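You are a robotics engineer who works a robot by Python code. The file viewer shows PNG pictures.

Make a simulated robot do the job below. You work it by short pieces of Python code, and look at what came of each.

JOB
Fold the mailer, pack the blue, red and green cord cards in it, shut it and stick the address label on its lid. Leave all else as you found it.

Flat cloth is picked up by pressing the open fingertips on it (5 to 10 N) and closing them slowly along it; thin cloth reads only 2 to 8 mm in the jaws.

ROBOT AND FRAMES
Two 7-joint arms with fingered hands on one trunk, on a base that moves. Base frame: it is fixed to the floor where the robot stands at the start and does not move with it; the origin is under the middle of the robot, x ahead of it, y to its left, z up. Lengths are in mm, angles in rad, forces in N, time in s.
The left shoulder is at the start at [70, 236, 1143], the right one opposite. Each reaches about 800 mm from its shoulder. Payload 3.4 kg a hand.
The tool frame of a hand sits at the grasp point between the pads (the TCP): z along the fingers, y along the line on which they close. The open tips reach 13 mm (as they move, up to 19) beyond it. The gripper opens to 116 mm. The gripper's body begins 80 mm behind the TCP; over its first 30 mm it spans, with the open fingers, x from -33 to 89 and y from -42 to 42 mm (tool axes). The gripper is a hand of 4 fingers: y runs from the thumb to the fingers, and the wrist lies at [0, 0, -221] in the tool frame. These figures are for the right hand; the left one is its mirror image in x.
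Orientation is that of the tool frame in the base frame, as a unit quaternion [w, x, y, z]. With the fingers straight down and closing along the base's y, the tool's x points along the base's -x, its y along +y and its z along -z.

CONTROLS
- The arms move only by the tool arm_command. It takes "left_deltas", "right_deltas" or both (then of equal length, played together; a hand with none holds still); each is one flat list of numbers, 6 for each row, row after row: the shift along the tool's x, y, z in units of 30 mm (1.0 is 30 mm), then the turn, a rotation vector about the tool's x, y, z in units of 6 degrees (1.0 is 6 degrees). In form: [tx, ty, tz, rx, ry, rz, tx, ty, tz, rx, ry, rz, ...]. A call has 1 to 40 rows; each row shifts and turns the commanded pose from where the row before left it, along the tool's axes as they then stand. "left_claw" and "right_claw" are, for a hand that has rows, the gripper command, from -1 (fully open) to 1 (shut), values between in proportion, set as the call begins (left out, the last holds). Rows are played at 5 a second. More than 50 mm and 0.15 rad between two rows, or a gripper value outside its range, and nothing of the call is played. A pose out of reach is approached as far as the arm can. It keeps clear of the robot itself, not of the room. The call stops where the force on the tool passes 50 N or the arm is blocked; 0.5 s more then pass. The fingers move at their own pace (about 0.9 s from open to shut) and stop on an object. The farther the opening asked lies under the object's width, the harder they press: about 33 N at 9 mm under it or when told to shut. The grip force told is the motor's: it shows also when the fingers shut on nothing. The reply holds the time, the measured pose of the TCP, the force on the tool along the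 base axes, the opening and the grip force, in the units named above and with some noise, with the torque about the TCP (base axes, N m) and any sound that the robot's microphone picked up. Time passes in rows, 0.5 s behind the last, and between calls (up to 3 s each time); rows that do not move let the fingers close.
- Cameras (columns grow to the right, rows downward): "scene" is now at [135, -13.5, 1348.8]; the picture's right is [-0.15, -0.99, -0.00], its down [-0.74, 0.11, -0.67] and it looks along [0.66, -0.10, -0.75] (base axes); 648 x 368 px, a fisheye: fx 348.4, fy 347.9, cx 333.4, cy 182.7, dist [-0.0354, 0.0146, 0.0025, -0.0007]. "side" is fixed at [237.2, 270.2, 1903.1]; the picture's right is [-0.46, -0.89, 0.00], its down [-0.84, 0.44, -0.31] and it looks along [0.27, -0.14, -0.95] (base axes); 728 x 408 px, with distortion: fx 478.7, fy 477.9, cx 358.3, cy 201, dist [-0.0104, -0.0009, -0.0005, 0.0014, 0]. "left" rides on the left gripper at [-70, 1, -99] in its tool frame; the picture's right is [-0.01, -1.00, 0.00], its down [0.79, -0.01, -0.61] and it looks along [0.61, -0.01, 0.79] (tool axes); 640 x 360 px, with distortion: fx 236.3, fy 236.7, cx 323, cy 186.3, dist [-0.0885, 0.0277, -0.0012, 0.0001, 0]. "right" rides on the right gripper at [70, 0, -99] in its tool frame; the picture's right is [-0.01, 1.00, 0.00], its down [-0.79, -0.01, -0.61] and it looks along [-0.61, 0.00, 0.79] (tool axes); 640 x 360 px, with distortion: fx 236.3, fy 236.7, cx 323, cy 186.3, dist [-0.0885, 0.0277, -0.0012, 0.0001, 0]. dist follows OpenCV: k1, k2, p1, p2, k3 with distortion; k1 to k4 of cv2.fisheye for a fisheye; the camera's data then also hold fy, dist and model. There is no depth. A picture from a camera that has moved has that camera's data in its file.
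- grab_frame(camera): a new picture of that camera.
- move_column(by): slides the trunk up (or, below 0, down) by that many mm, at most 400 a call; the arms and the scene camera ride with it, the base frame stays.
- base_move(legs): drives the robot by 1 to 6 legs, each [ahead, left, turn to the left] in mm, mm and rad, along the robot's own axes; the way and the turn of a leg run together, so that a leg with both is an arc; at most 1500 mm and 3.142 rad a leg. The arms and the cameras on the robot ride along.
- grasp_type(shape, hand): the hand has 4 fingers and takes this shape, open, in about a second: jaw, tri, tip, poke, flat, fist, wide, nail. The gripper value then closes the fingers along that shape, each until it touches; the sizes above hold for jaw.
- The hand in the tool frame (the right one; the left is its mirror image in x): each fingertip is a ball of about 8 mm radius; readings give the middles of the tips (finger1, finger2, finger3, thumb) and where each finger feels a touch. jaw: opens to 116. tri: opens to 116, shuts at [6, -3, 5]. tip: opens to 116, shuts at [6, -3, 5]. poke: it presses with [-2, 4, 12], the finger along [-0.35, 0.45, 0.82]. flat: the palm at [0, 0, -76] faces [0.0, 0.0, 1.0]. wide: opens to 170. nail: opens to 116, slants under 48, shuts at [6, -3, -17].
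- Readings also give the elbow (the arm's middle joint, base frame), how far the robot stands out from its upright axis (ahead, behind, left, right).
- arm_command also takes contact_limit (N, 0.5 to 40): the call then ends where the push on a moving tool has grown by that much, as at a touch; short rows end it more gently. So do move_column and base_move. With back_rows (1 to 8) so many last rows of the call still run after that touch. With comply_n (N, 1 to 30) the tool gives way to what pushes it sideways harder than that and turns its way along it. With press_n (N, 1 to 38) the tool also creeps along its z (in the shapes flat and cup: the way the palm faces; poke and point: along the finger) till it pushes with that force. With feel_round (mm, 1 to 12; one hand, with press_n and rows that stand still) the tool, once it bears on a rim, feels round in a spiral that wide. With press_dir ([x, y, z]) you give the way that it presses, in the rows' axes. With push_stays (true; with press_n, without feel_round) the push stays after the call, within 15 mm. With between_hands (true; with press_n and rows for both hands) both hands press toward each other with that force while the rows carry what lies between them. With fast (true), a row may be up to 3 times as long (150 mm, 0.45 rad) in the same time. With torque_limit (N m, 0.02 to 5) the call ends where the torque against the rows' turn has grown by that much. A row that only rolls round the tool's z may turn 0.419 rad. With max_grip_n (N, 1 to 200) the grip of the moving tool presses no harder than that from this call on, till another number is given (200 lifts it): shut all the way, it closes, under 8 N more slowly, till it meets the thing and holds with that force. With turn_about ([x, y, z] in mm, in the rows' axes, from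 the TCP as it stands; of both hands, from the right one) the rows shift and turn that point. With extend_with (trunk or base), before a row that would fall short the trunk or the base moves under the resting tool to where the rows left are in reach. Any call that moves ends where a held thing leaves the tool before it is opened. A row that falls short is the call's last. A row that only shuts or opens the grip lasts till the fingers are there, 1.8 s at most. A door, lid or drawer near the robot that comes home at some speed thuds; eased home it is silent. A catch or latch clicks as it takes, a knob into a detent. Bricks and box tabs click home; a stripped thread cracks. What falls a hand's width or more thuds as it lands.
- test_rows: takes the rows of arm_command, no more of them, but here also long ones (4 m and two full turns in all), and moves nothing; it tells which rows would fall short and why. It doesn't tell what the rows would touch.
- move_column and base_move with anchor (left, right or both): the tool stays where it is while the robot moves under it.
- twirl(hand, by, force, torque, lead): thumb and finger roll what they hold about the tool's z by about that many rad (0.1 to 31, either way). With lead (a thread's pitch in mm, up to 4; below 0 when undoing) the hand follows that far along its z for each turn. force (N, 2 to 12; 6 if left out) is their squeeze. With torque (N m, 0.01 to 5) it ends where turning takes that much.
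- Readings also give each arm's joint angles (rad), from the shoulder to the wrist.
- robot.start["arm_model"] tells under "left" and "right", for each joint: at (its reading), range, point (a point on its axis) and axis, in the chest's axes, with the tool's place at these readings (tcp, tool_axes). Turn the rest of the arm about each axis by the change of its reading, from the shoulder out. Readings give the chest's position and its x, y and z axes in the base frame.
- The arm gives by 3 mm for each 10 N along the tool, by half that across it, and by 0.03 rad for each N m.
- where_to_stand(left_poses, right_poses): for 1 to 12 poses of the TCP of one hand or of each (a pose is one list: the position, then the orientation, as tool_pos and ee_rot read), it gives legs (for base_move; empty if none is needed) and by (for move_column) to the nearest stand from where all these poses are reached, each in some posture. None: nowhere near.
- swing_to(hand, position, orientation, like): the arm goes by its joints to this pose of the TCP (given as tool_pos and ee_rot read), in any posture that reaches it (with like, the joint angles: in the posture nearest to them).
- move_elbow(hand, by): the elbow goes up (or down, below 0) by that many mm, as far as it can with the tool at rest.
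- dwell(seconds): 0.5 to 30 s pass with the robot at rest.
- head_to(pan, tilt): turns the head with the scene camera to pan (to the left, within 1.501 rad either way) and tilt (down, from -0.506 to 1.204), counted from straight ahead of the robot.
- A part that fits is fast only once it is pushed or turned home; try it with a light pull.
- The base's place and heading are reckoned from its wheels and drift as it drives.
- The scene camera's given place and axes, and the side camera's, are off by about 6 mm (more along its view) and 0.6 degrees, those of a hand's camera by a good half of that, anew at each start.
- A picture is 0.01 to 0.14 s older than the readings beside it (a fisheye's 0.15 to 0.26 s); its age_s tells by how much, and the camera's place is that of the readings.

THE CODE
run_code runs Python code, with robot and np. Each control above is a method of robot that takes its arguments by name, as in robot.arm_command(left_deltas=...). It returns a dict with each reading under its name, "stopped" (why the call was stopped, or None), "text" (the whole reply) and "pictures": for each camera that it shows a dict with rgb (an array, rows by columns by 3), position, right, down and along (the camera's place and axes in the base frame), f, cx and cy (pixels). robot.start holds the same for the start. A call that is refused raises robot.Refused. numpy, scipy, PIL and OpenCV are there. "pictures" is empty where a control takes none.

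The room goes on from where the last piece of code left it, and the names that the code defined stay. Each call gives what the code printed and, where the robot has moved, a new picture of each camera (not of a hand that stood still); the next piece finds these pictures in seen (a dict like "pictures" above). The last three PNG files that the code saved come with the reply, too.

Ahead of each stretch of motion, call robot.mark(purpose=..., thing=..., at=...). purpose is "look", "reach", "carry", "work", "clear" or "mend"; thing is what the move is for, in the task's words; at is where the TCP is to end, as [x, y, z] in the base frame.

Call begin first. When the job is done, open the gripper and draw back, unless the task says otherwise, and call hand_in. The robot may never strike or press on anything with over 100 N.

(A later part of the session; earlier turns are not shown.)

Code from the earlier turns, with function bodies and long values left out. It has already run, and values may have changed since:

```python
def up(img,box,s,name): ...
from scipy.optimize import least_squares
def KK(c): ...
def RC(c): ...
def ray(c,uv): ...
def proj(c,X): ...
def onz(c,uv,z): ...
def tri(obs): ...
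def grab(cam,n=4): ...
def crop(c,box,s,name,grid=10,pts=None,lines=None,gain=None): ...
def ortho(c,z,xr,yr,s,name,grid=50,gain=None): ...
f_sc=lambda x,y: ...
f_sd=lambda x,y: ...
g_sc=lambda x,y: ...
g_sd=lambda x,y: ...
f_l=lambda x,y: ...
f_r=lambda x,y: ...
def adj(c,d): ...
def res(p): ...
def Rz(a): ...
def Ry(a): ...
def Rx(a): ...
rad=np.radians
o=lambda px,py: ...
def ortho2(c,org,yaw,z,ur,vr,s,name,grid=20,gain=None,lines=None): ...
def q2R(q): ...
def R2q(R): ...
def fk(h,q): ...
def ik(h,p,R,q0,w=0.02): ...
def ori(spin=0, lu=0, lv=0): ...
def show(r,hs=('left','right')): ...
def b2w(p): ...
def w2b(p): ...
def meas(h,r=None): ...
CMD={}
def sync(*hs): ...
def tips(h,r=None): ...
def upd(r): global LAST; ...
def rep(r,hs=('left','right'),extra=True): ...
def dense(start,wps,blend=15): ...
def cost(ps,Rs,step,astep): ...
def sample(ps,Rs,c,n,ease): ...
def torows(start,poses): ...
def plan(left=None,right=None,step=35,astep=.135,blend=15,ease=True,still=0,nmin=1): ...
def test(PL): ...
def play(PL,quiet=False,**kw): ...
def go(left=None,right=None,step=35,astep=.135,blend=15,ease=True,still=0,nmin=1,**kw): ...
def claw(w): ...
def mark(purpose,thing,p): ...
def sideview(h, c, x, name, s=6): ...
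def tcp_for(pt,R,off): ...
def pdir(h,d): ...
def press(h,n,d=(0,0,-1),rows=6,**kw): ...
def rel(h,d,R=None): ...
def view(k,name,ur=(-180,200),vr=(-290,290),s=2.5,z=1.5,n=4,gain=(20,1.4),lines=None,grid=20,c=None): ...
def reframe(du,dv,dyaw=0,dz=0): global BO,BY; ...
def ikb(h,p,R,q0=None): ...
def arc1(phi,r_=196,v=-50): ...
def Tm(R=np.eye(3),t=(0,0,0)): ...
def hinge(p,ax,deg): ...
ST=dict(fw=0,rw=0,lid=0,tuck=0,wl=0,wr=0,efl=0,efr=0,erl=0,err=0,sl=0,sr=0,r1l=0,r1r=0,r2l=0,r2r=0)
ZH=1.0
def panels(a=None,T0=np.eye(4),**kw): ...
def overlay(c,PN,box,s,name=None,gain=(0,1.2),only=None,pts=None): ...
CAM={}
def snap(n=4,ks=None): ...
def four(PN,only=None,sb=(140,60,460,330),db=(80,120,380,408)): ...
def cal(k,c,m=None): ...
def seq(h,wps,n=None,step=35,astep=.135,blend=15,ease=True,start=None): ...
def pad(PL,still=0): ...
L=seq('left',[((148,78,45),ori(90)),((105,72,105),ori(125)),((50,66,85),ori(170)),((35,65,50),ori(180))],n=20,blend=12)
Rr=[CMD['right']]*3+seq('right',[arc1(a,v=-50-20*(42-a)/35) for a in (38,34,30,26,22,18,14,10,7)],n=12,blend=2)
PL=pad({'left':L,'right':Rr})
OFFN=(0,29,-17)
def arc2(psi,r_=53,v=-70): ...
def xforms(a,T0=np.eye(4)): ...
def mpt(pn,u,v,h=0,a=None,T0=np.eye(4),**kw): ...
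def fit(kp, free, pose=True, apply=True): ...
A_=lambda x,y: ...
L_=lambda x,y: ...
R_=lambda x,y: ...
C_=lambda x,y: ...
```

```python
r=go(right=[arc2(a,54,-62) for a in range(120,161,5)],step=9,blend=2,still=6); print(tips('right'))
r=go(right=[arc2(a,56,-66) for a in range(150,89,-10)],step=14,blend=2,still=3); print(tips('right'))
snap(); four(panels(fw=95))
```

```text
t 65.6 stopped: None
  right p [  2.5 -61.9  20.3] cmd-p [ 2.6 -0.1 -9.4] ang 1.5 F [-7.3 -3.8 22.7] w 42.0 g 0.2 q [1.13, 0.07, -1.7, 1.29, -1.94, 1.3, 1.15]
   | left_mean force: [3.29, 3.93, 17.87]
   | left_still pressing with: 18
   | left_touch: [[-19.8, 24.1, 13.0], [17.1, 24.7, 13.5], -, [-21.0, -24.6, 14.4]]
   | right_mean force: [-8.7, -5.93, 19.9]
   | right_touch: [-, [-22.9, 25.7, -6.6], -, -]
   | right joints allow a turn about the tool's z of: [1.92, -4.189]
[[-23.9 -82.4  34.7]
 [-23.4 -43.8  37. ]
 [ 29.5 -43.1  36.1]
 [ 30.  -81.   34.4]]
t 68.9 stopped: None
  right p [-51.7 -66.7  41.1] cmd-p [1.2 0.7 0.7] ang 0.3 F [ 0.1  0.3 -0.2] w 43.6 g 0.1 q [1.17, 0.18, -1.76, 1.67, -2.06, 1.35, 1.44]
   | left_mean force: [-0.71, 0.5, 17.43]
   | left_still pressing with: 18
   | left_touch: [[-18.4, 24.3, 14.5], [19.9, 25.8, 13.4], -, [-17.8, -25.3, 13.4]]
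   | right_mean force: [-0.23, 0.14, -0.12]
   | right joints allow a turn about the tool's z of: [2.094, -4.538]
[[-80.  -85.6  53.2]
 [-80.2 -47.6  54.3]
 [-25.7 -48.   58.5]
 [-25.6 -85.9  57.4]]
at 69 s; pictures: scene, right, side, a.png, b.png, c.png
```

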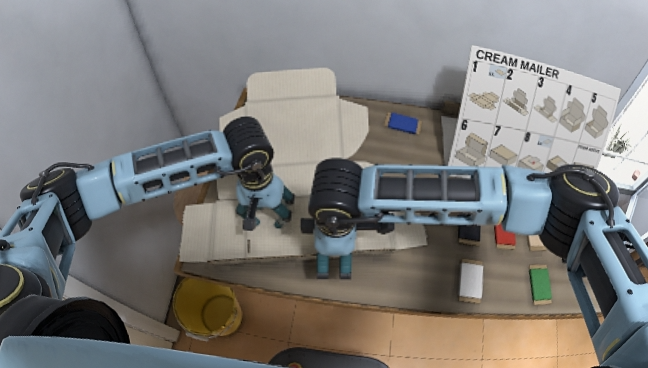

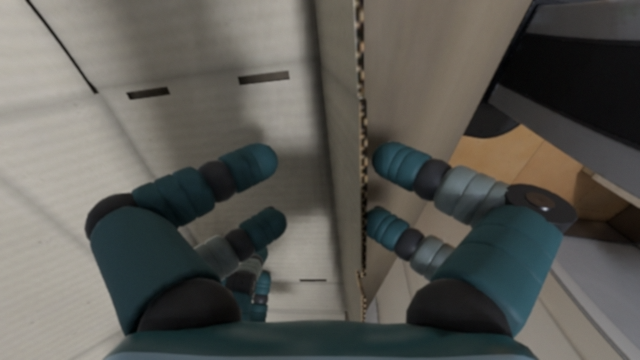

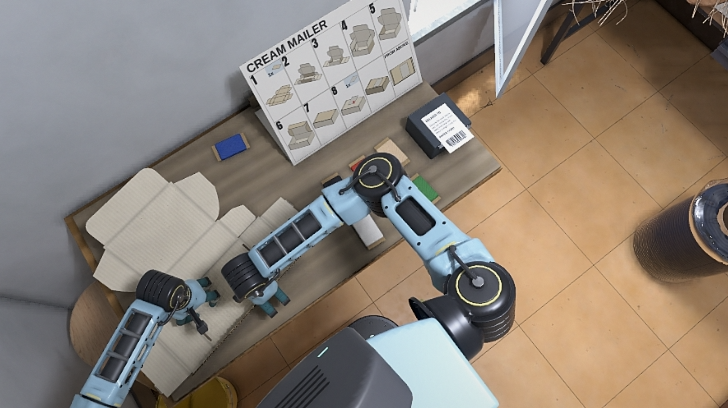

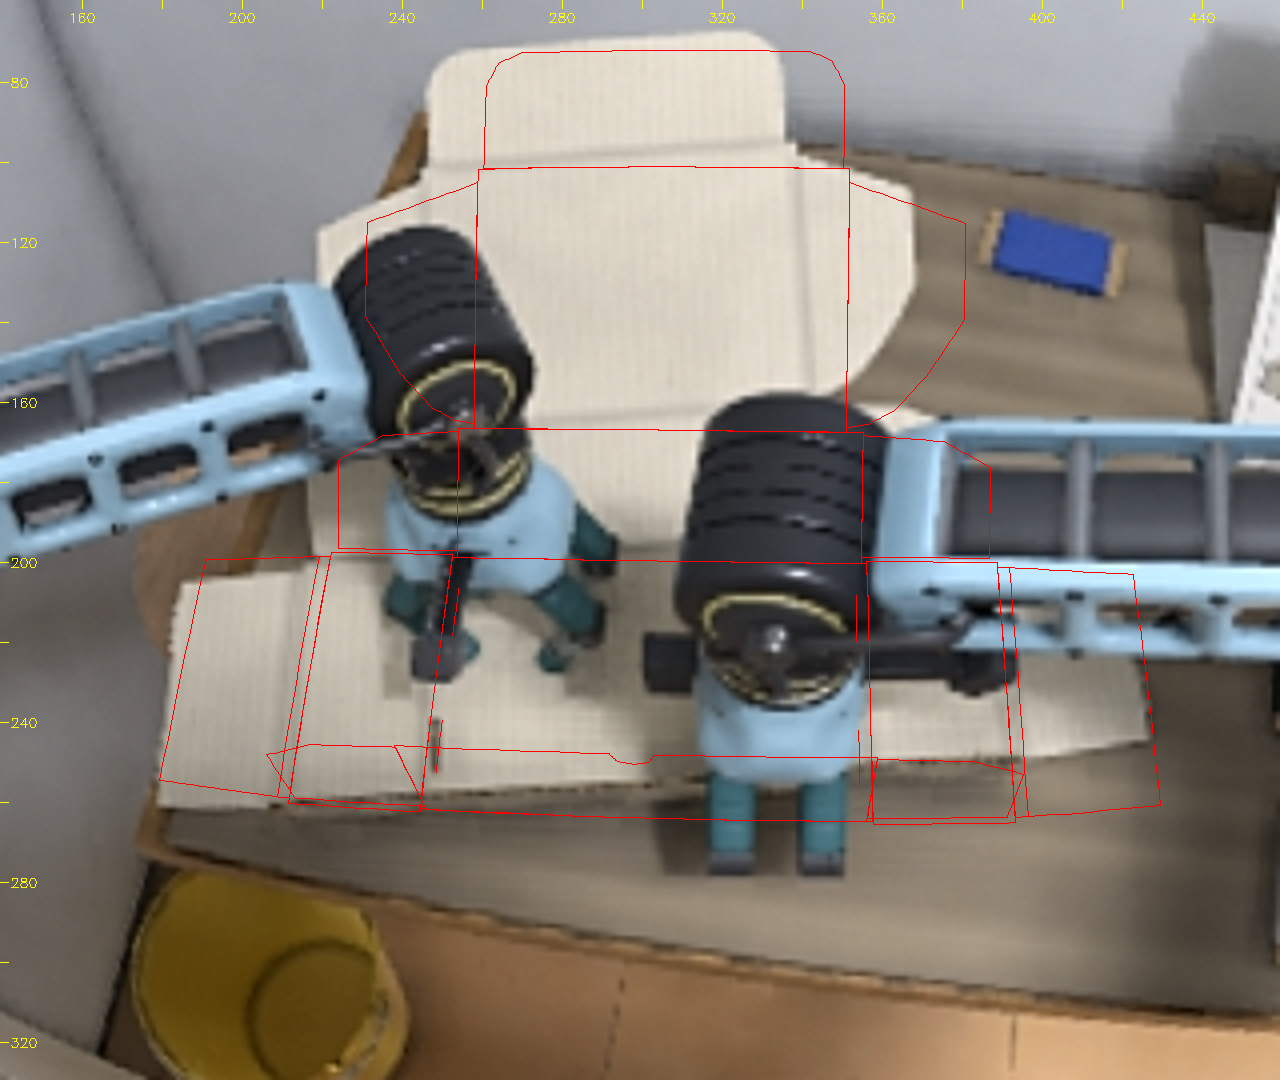

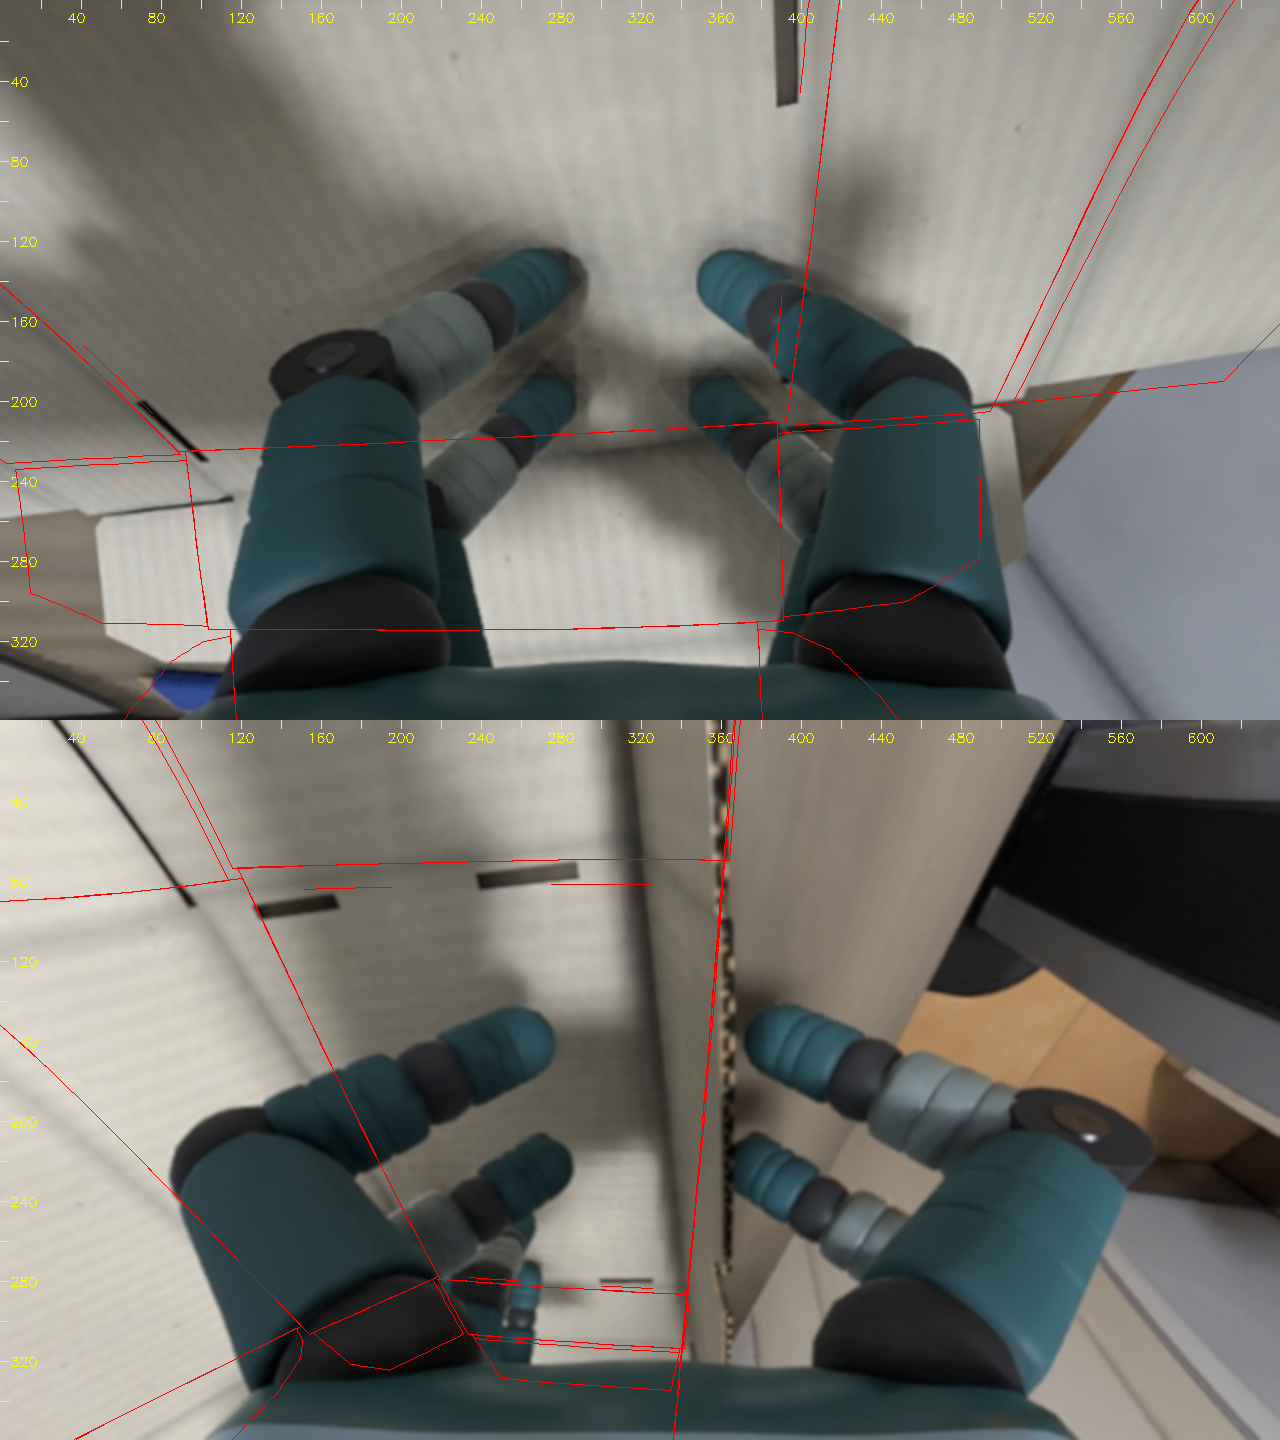

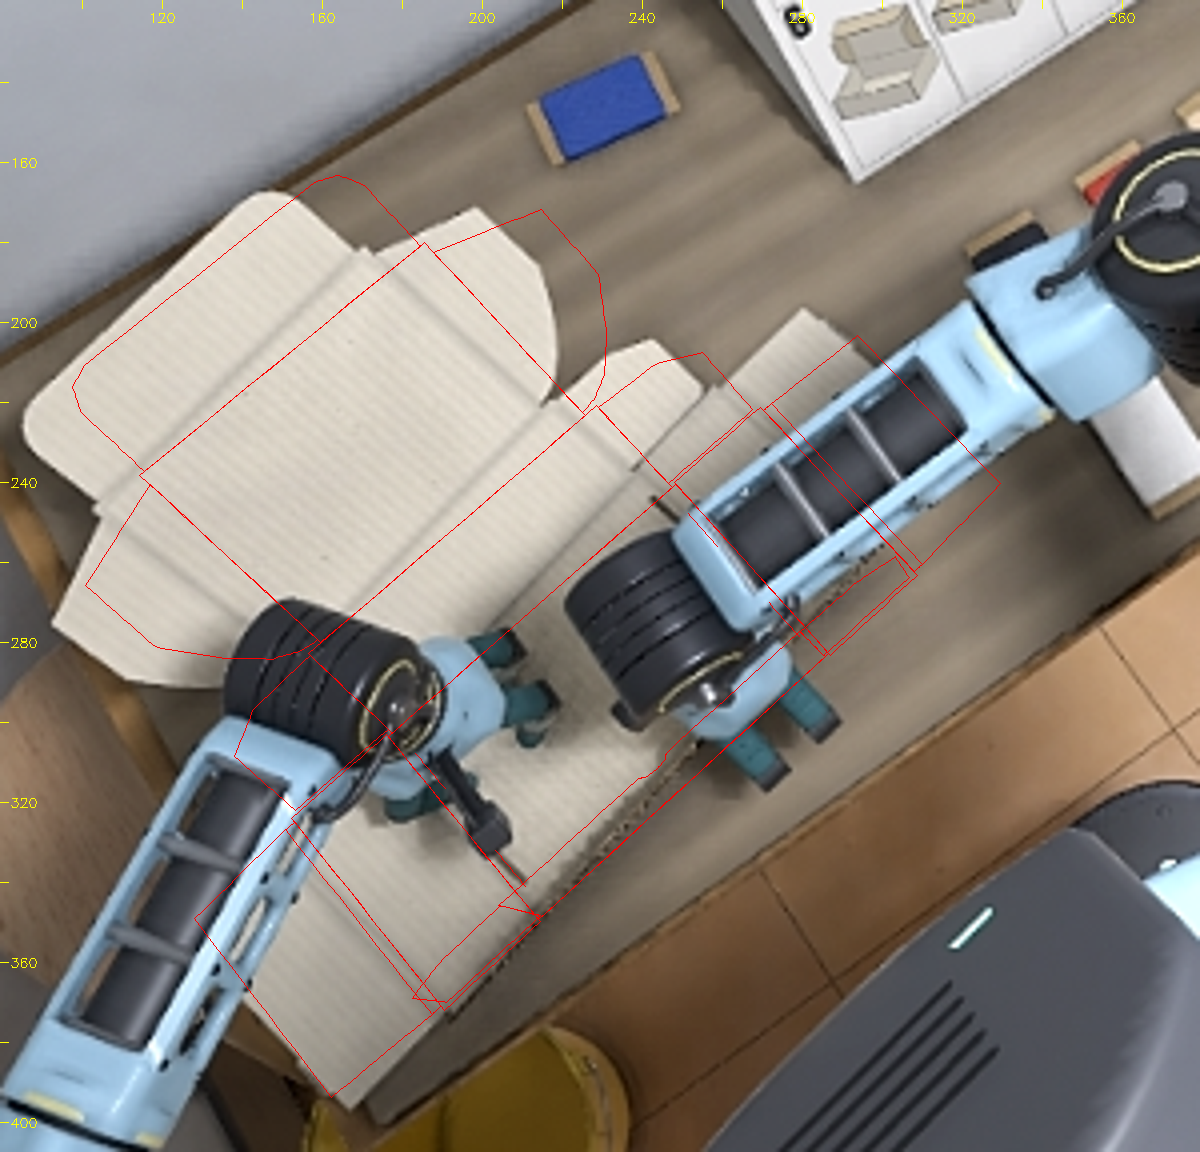

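```python
told=b2w([[-23.4,-43.8,37.],[-23.9,-82.4,34.7]])
ST.update(fw=78)
fit([(*R_(296,906),'base',38,-104.3),(*R_(528,875),'base',-38,-104.3),(*L_(787,104),'base',-23.5,104.3),(*A_(1150,739),'r2r',-66,-254.5),(*A_(158,806),'r2l',-66,254.5),(*A_(182,582),'r2l',66,254.5),(*C_(805,308),'r2r',66,-254.5),(*C_(476,207),'wr',252,-160),(*C_(51,624),'wl',252,160),(*A_(912,188),'wr',252,-160),(*A_(317,233),'wl',252,160),(*C_(654,339),'err',123,-175.5),(*R_(726,915),'fw',-140.5,-107.5),(*R_(727,1270),'fw',-140.5,-10),(*A_(436,745),'base',-38,104.3)],['rw','fw','lid'])
t=w2b(told); print(t, 180-np.degrees(np.arctan2(t[:,2]-1,t[:,0]+71.5)),np.hypot(t[:,2]-1,t[:,0]+71.5))
four(panels()); print(tips('right'),tips('left'))
```

```text
pose [10.9  1.8  5.9] {'rw': 37.4, 'fw': 75.2, 'lid': -0.2} res [1.5 1.1 2.  2.1 1.6 1.5 0.6 0.7 1.1 0.9 1.4 0.6 1.2 2.3 1.8]
[[-38.8 -41.8  37. ]
 [-43.3 -80.1  34.7]] [132.2 129.9] [48.6 43.9]
[[-99.4 -77.6  53.2]
 [-95.8 -39.7  54.3]
 [-41.5 -45.7  58.5]
 [-45.3 -83.4  57.4]] [[ 3.8 42.7  9.8]
 [40.5 34.8  9. ]
 [49.7 81.6 10.4]
 [12.6 88.   9.4]]
at 69 s; pictures: a.png, b.png, c.png
```

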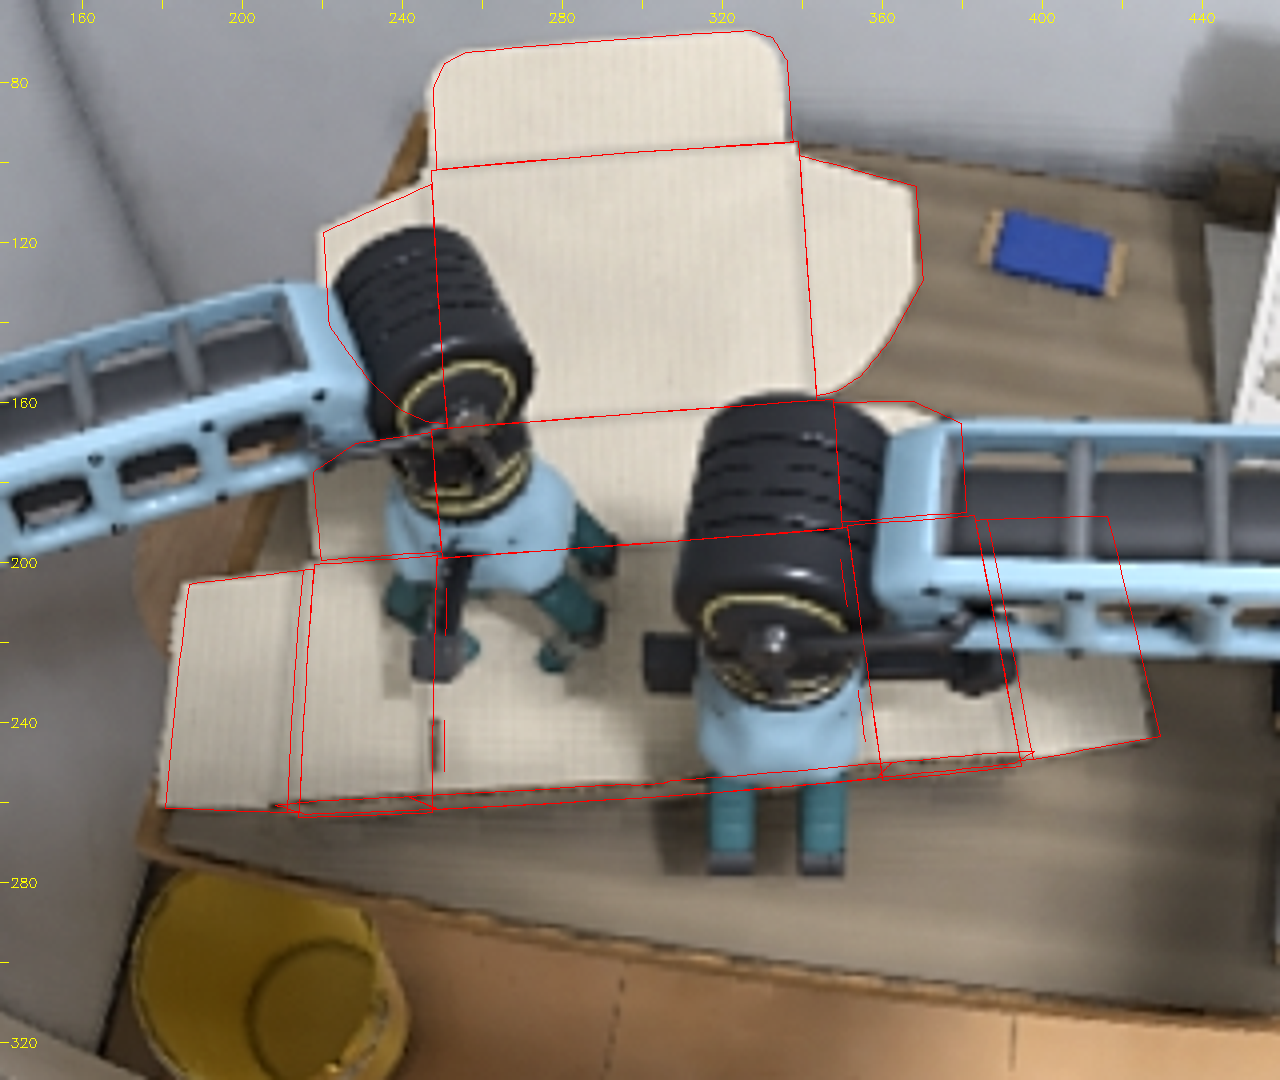

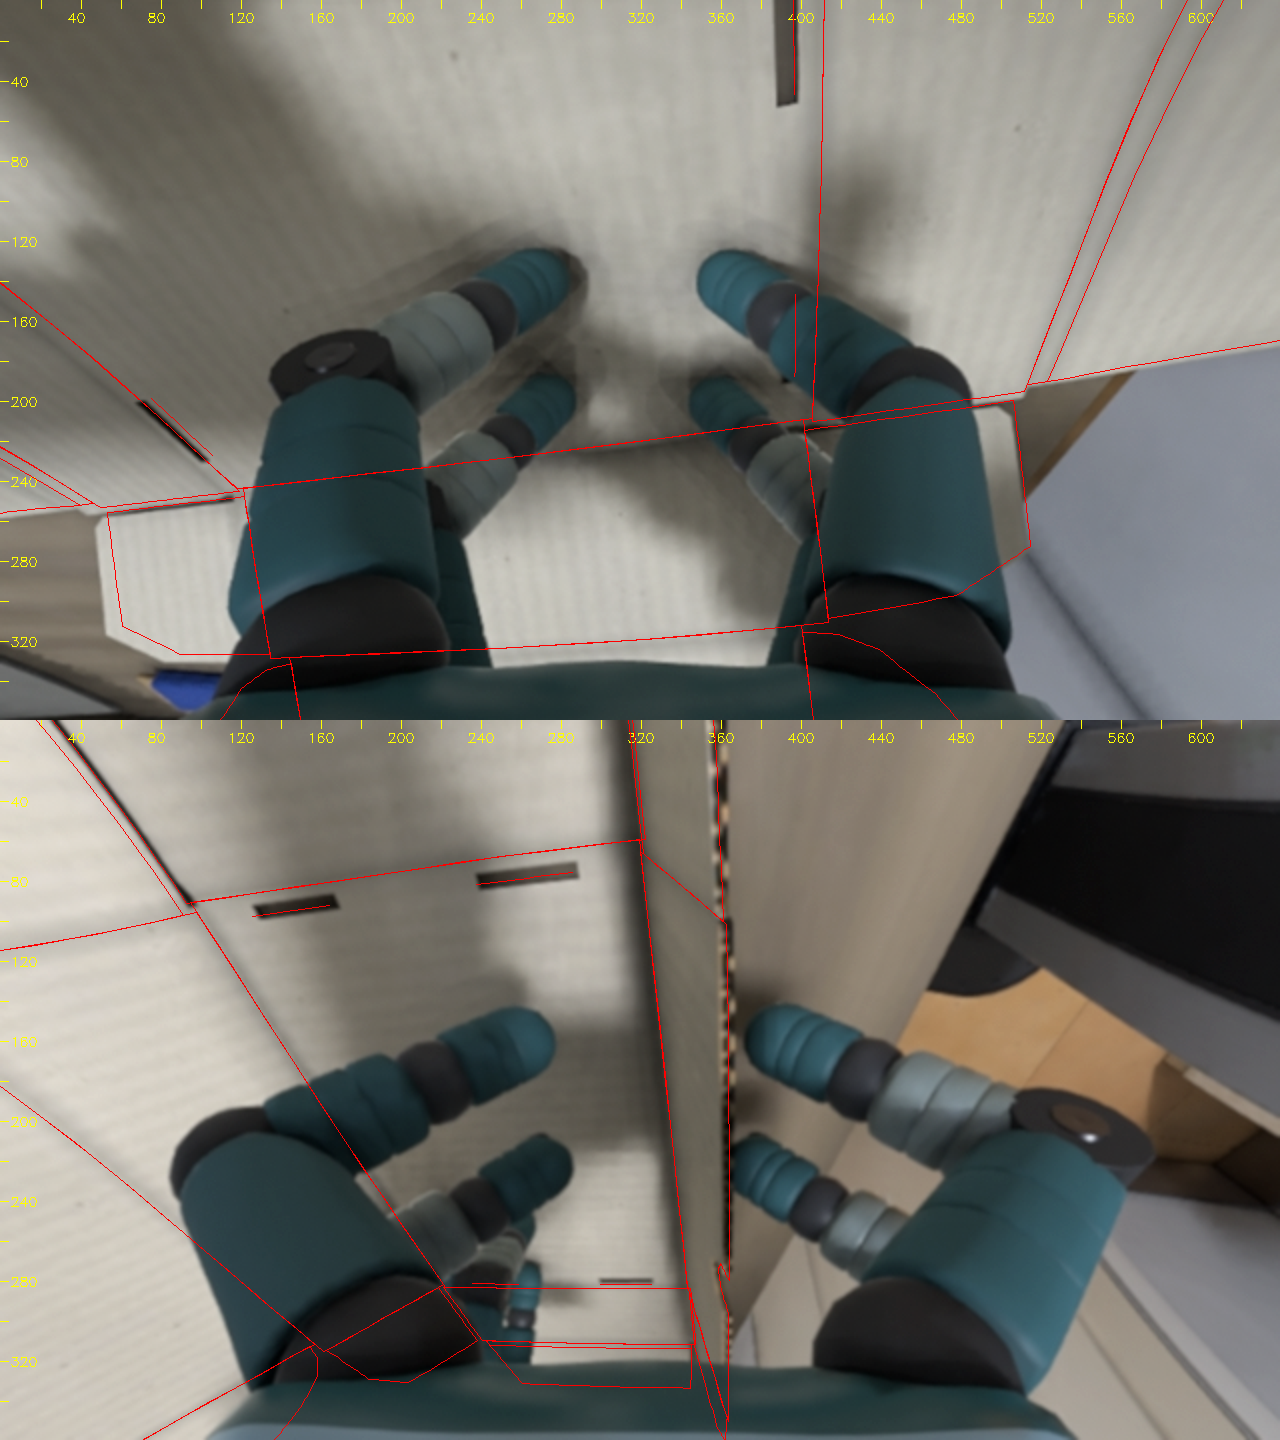

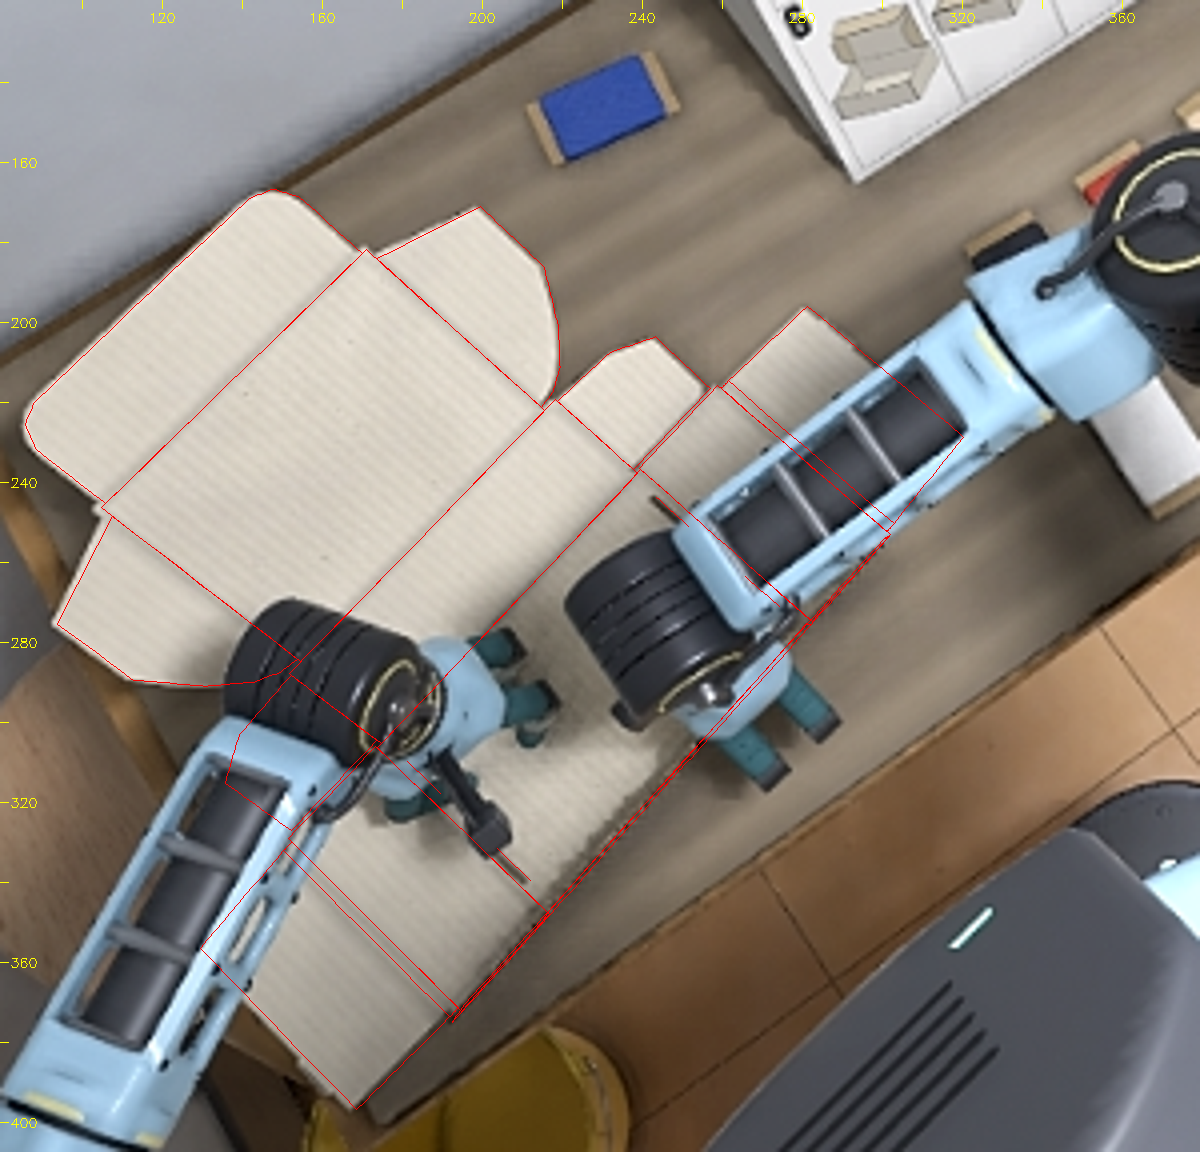

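```python
sync('right'); sync('left'); CMD['left']=(CMD['left'][0]-[0,0,5.],CMD['left'][1])
L=seq('left',[((24,62,60),CMD['left'][1]),((0,120,115),ori(178,0,20)),((-60,200,125),ori(180,0,40))],n=14,blend=12)
Rr=seq('right',[((-68,-60,80),CMD['right'][1]),((-30,-50,92),ori(90)),((0,-45,85),ori(90))],n=14,blend=8)
PL=pad({'left':L,'right':Rr}); test(PL)
mark('reach','mailer base and left ears',(-60,200,125))
r=play(PL)
r=upd(robot.grasp_type(shape='poke',hand='left')); print(r['left_fingertips'],r['left_width'])
sync('left','right')
r=go(right=[((0,-45,20),ori(90))],step=20,right_claw=claw(96)); print(tips('right'))
r=press('right',14,rows=6,push_stays=True); print(tips('right'))
snap(); ST['fw']=68; four(panels())
```

```text
14 rows; every row is in reach
left fingertips at the last pose, as now bent (base frame): [[377.0, 617.0, 898.0], [412.0, 631.0, 899.0], [399.0, 665.0, 869.0], [364.0, 650.0, 868.0]]
right fingertips at the last pose, as now bent (base frame): [[518.0, 411.0, 863.0], [504.0, 447.0, 864.0], [554.0, 467.0, 864.0], [568.0, 432.0, 864.0]]
t 72.3 stopped: None
  left p [-61.9 202.7 124.1] cmd-p [ 1.9 -2.7  0.9] ang 0.4 F [-0.3  0.4  0.2] w 30.7 g 0.2 q [0.6, 1.85, -1.31, 2.19, -0.82, 0.62, 1.52]
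  right p [  1.6 -44.2  85.3] cmd-p [-1.6 -0.8 -0.3] ang 0.3 F [-0.3  0.1 -0.5] w 43.5 g 0.0 q [1.25, 0.02, -1.65, 1.34, -1.87, 1.42, 1.1]
   | left joints allow a turn about the tool's z of: [4.712, -2.967]
   | right joints allow a turn about the tool's z of: [1.92, -4.014]
[[-19.3, 12.2, -17.0], [19.0, 11.8, -18.5], [19.6, -12.0, -17.2], [-3.0, 2.4, 6.3]] 0.0
t 76.1 stopped: None
  right p [  1.2 -43.8  20.3] cmd-p [-1.2 -1.2 -0.3] ang 0.2 F [ 0.2  0.6 -1. ] w 96.0 g 0.2 q [1.15, -0.02, -1.72, 1.19, -1.93, 1.3, 1.05]
   | right joints allow a turn about the tool's z of: [2.269, -4.014]
[[-55.  -63.3  16.3]
 [-54.7 -24.6  15.4]
 [ 56.9 -25.   15.2]
 [ 56.8 -63.2  15.2]]
t 77.4 stopped: None
  right p [  1.2 -43.3  12.3] cmd-p [-1.2 -1.7  7.7] ang 0.1 F [-0.4 -0.5 15.7] w 96.0 g 0.0 q [1.13, -0.04, -1.72, 1.15, -1.93, 1.28, 1.03]
   | left_mean force: [-0.07, -0.04, 0.11]
   | right_mean force: [0.3, -0.64, 8.33]
   | right_still pressing with: 14
   | right_touch: [[19.1, 61.3, 11.5], [-18.2, 60.0, 12.1], [-18.5, -56.2, 12.5], [18.5, -61.2, 12.0]]
   | right joints allow a turn about the tool's z of: [2.094, -4.014]
[[-54.2 -62.2   6.8]
 [-54.7 -24.2   7.3]
 [ 56.9 -24.5   7.2]
 [ 56.8 -62.7   7.3]]
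at 77 s; pictures: scene, right, left, side, a.png, b.png, c.png
```

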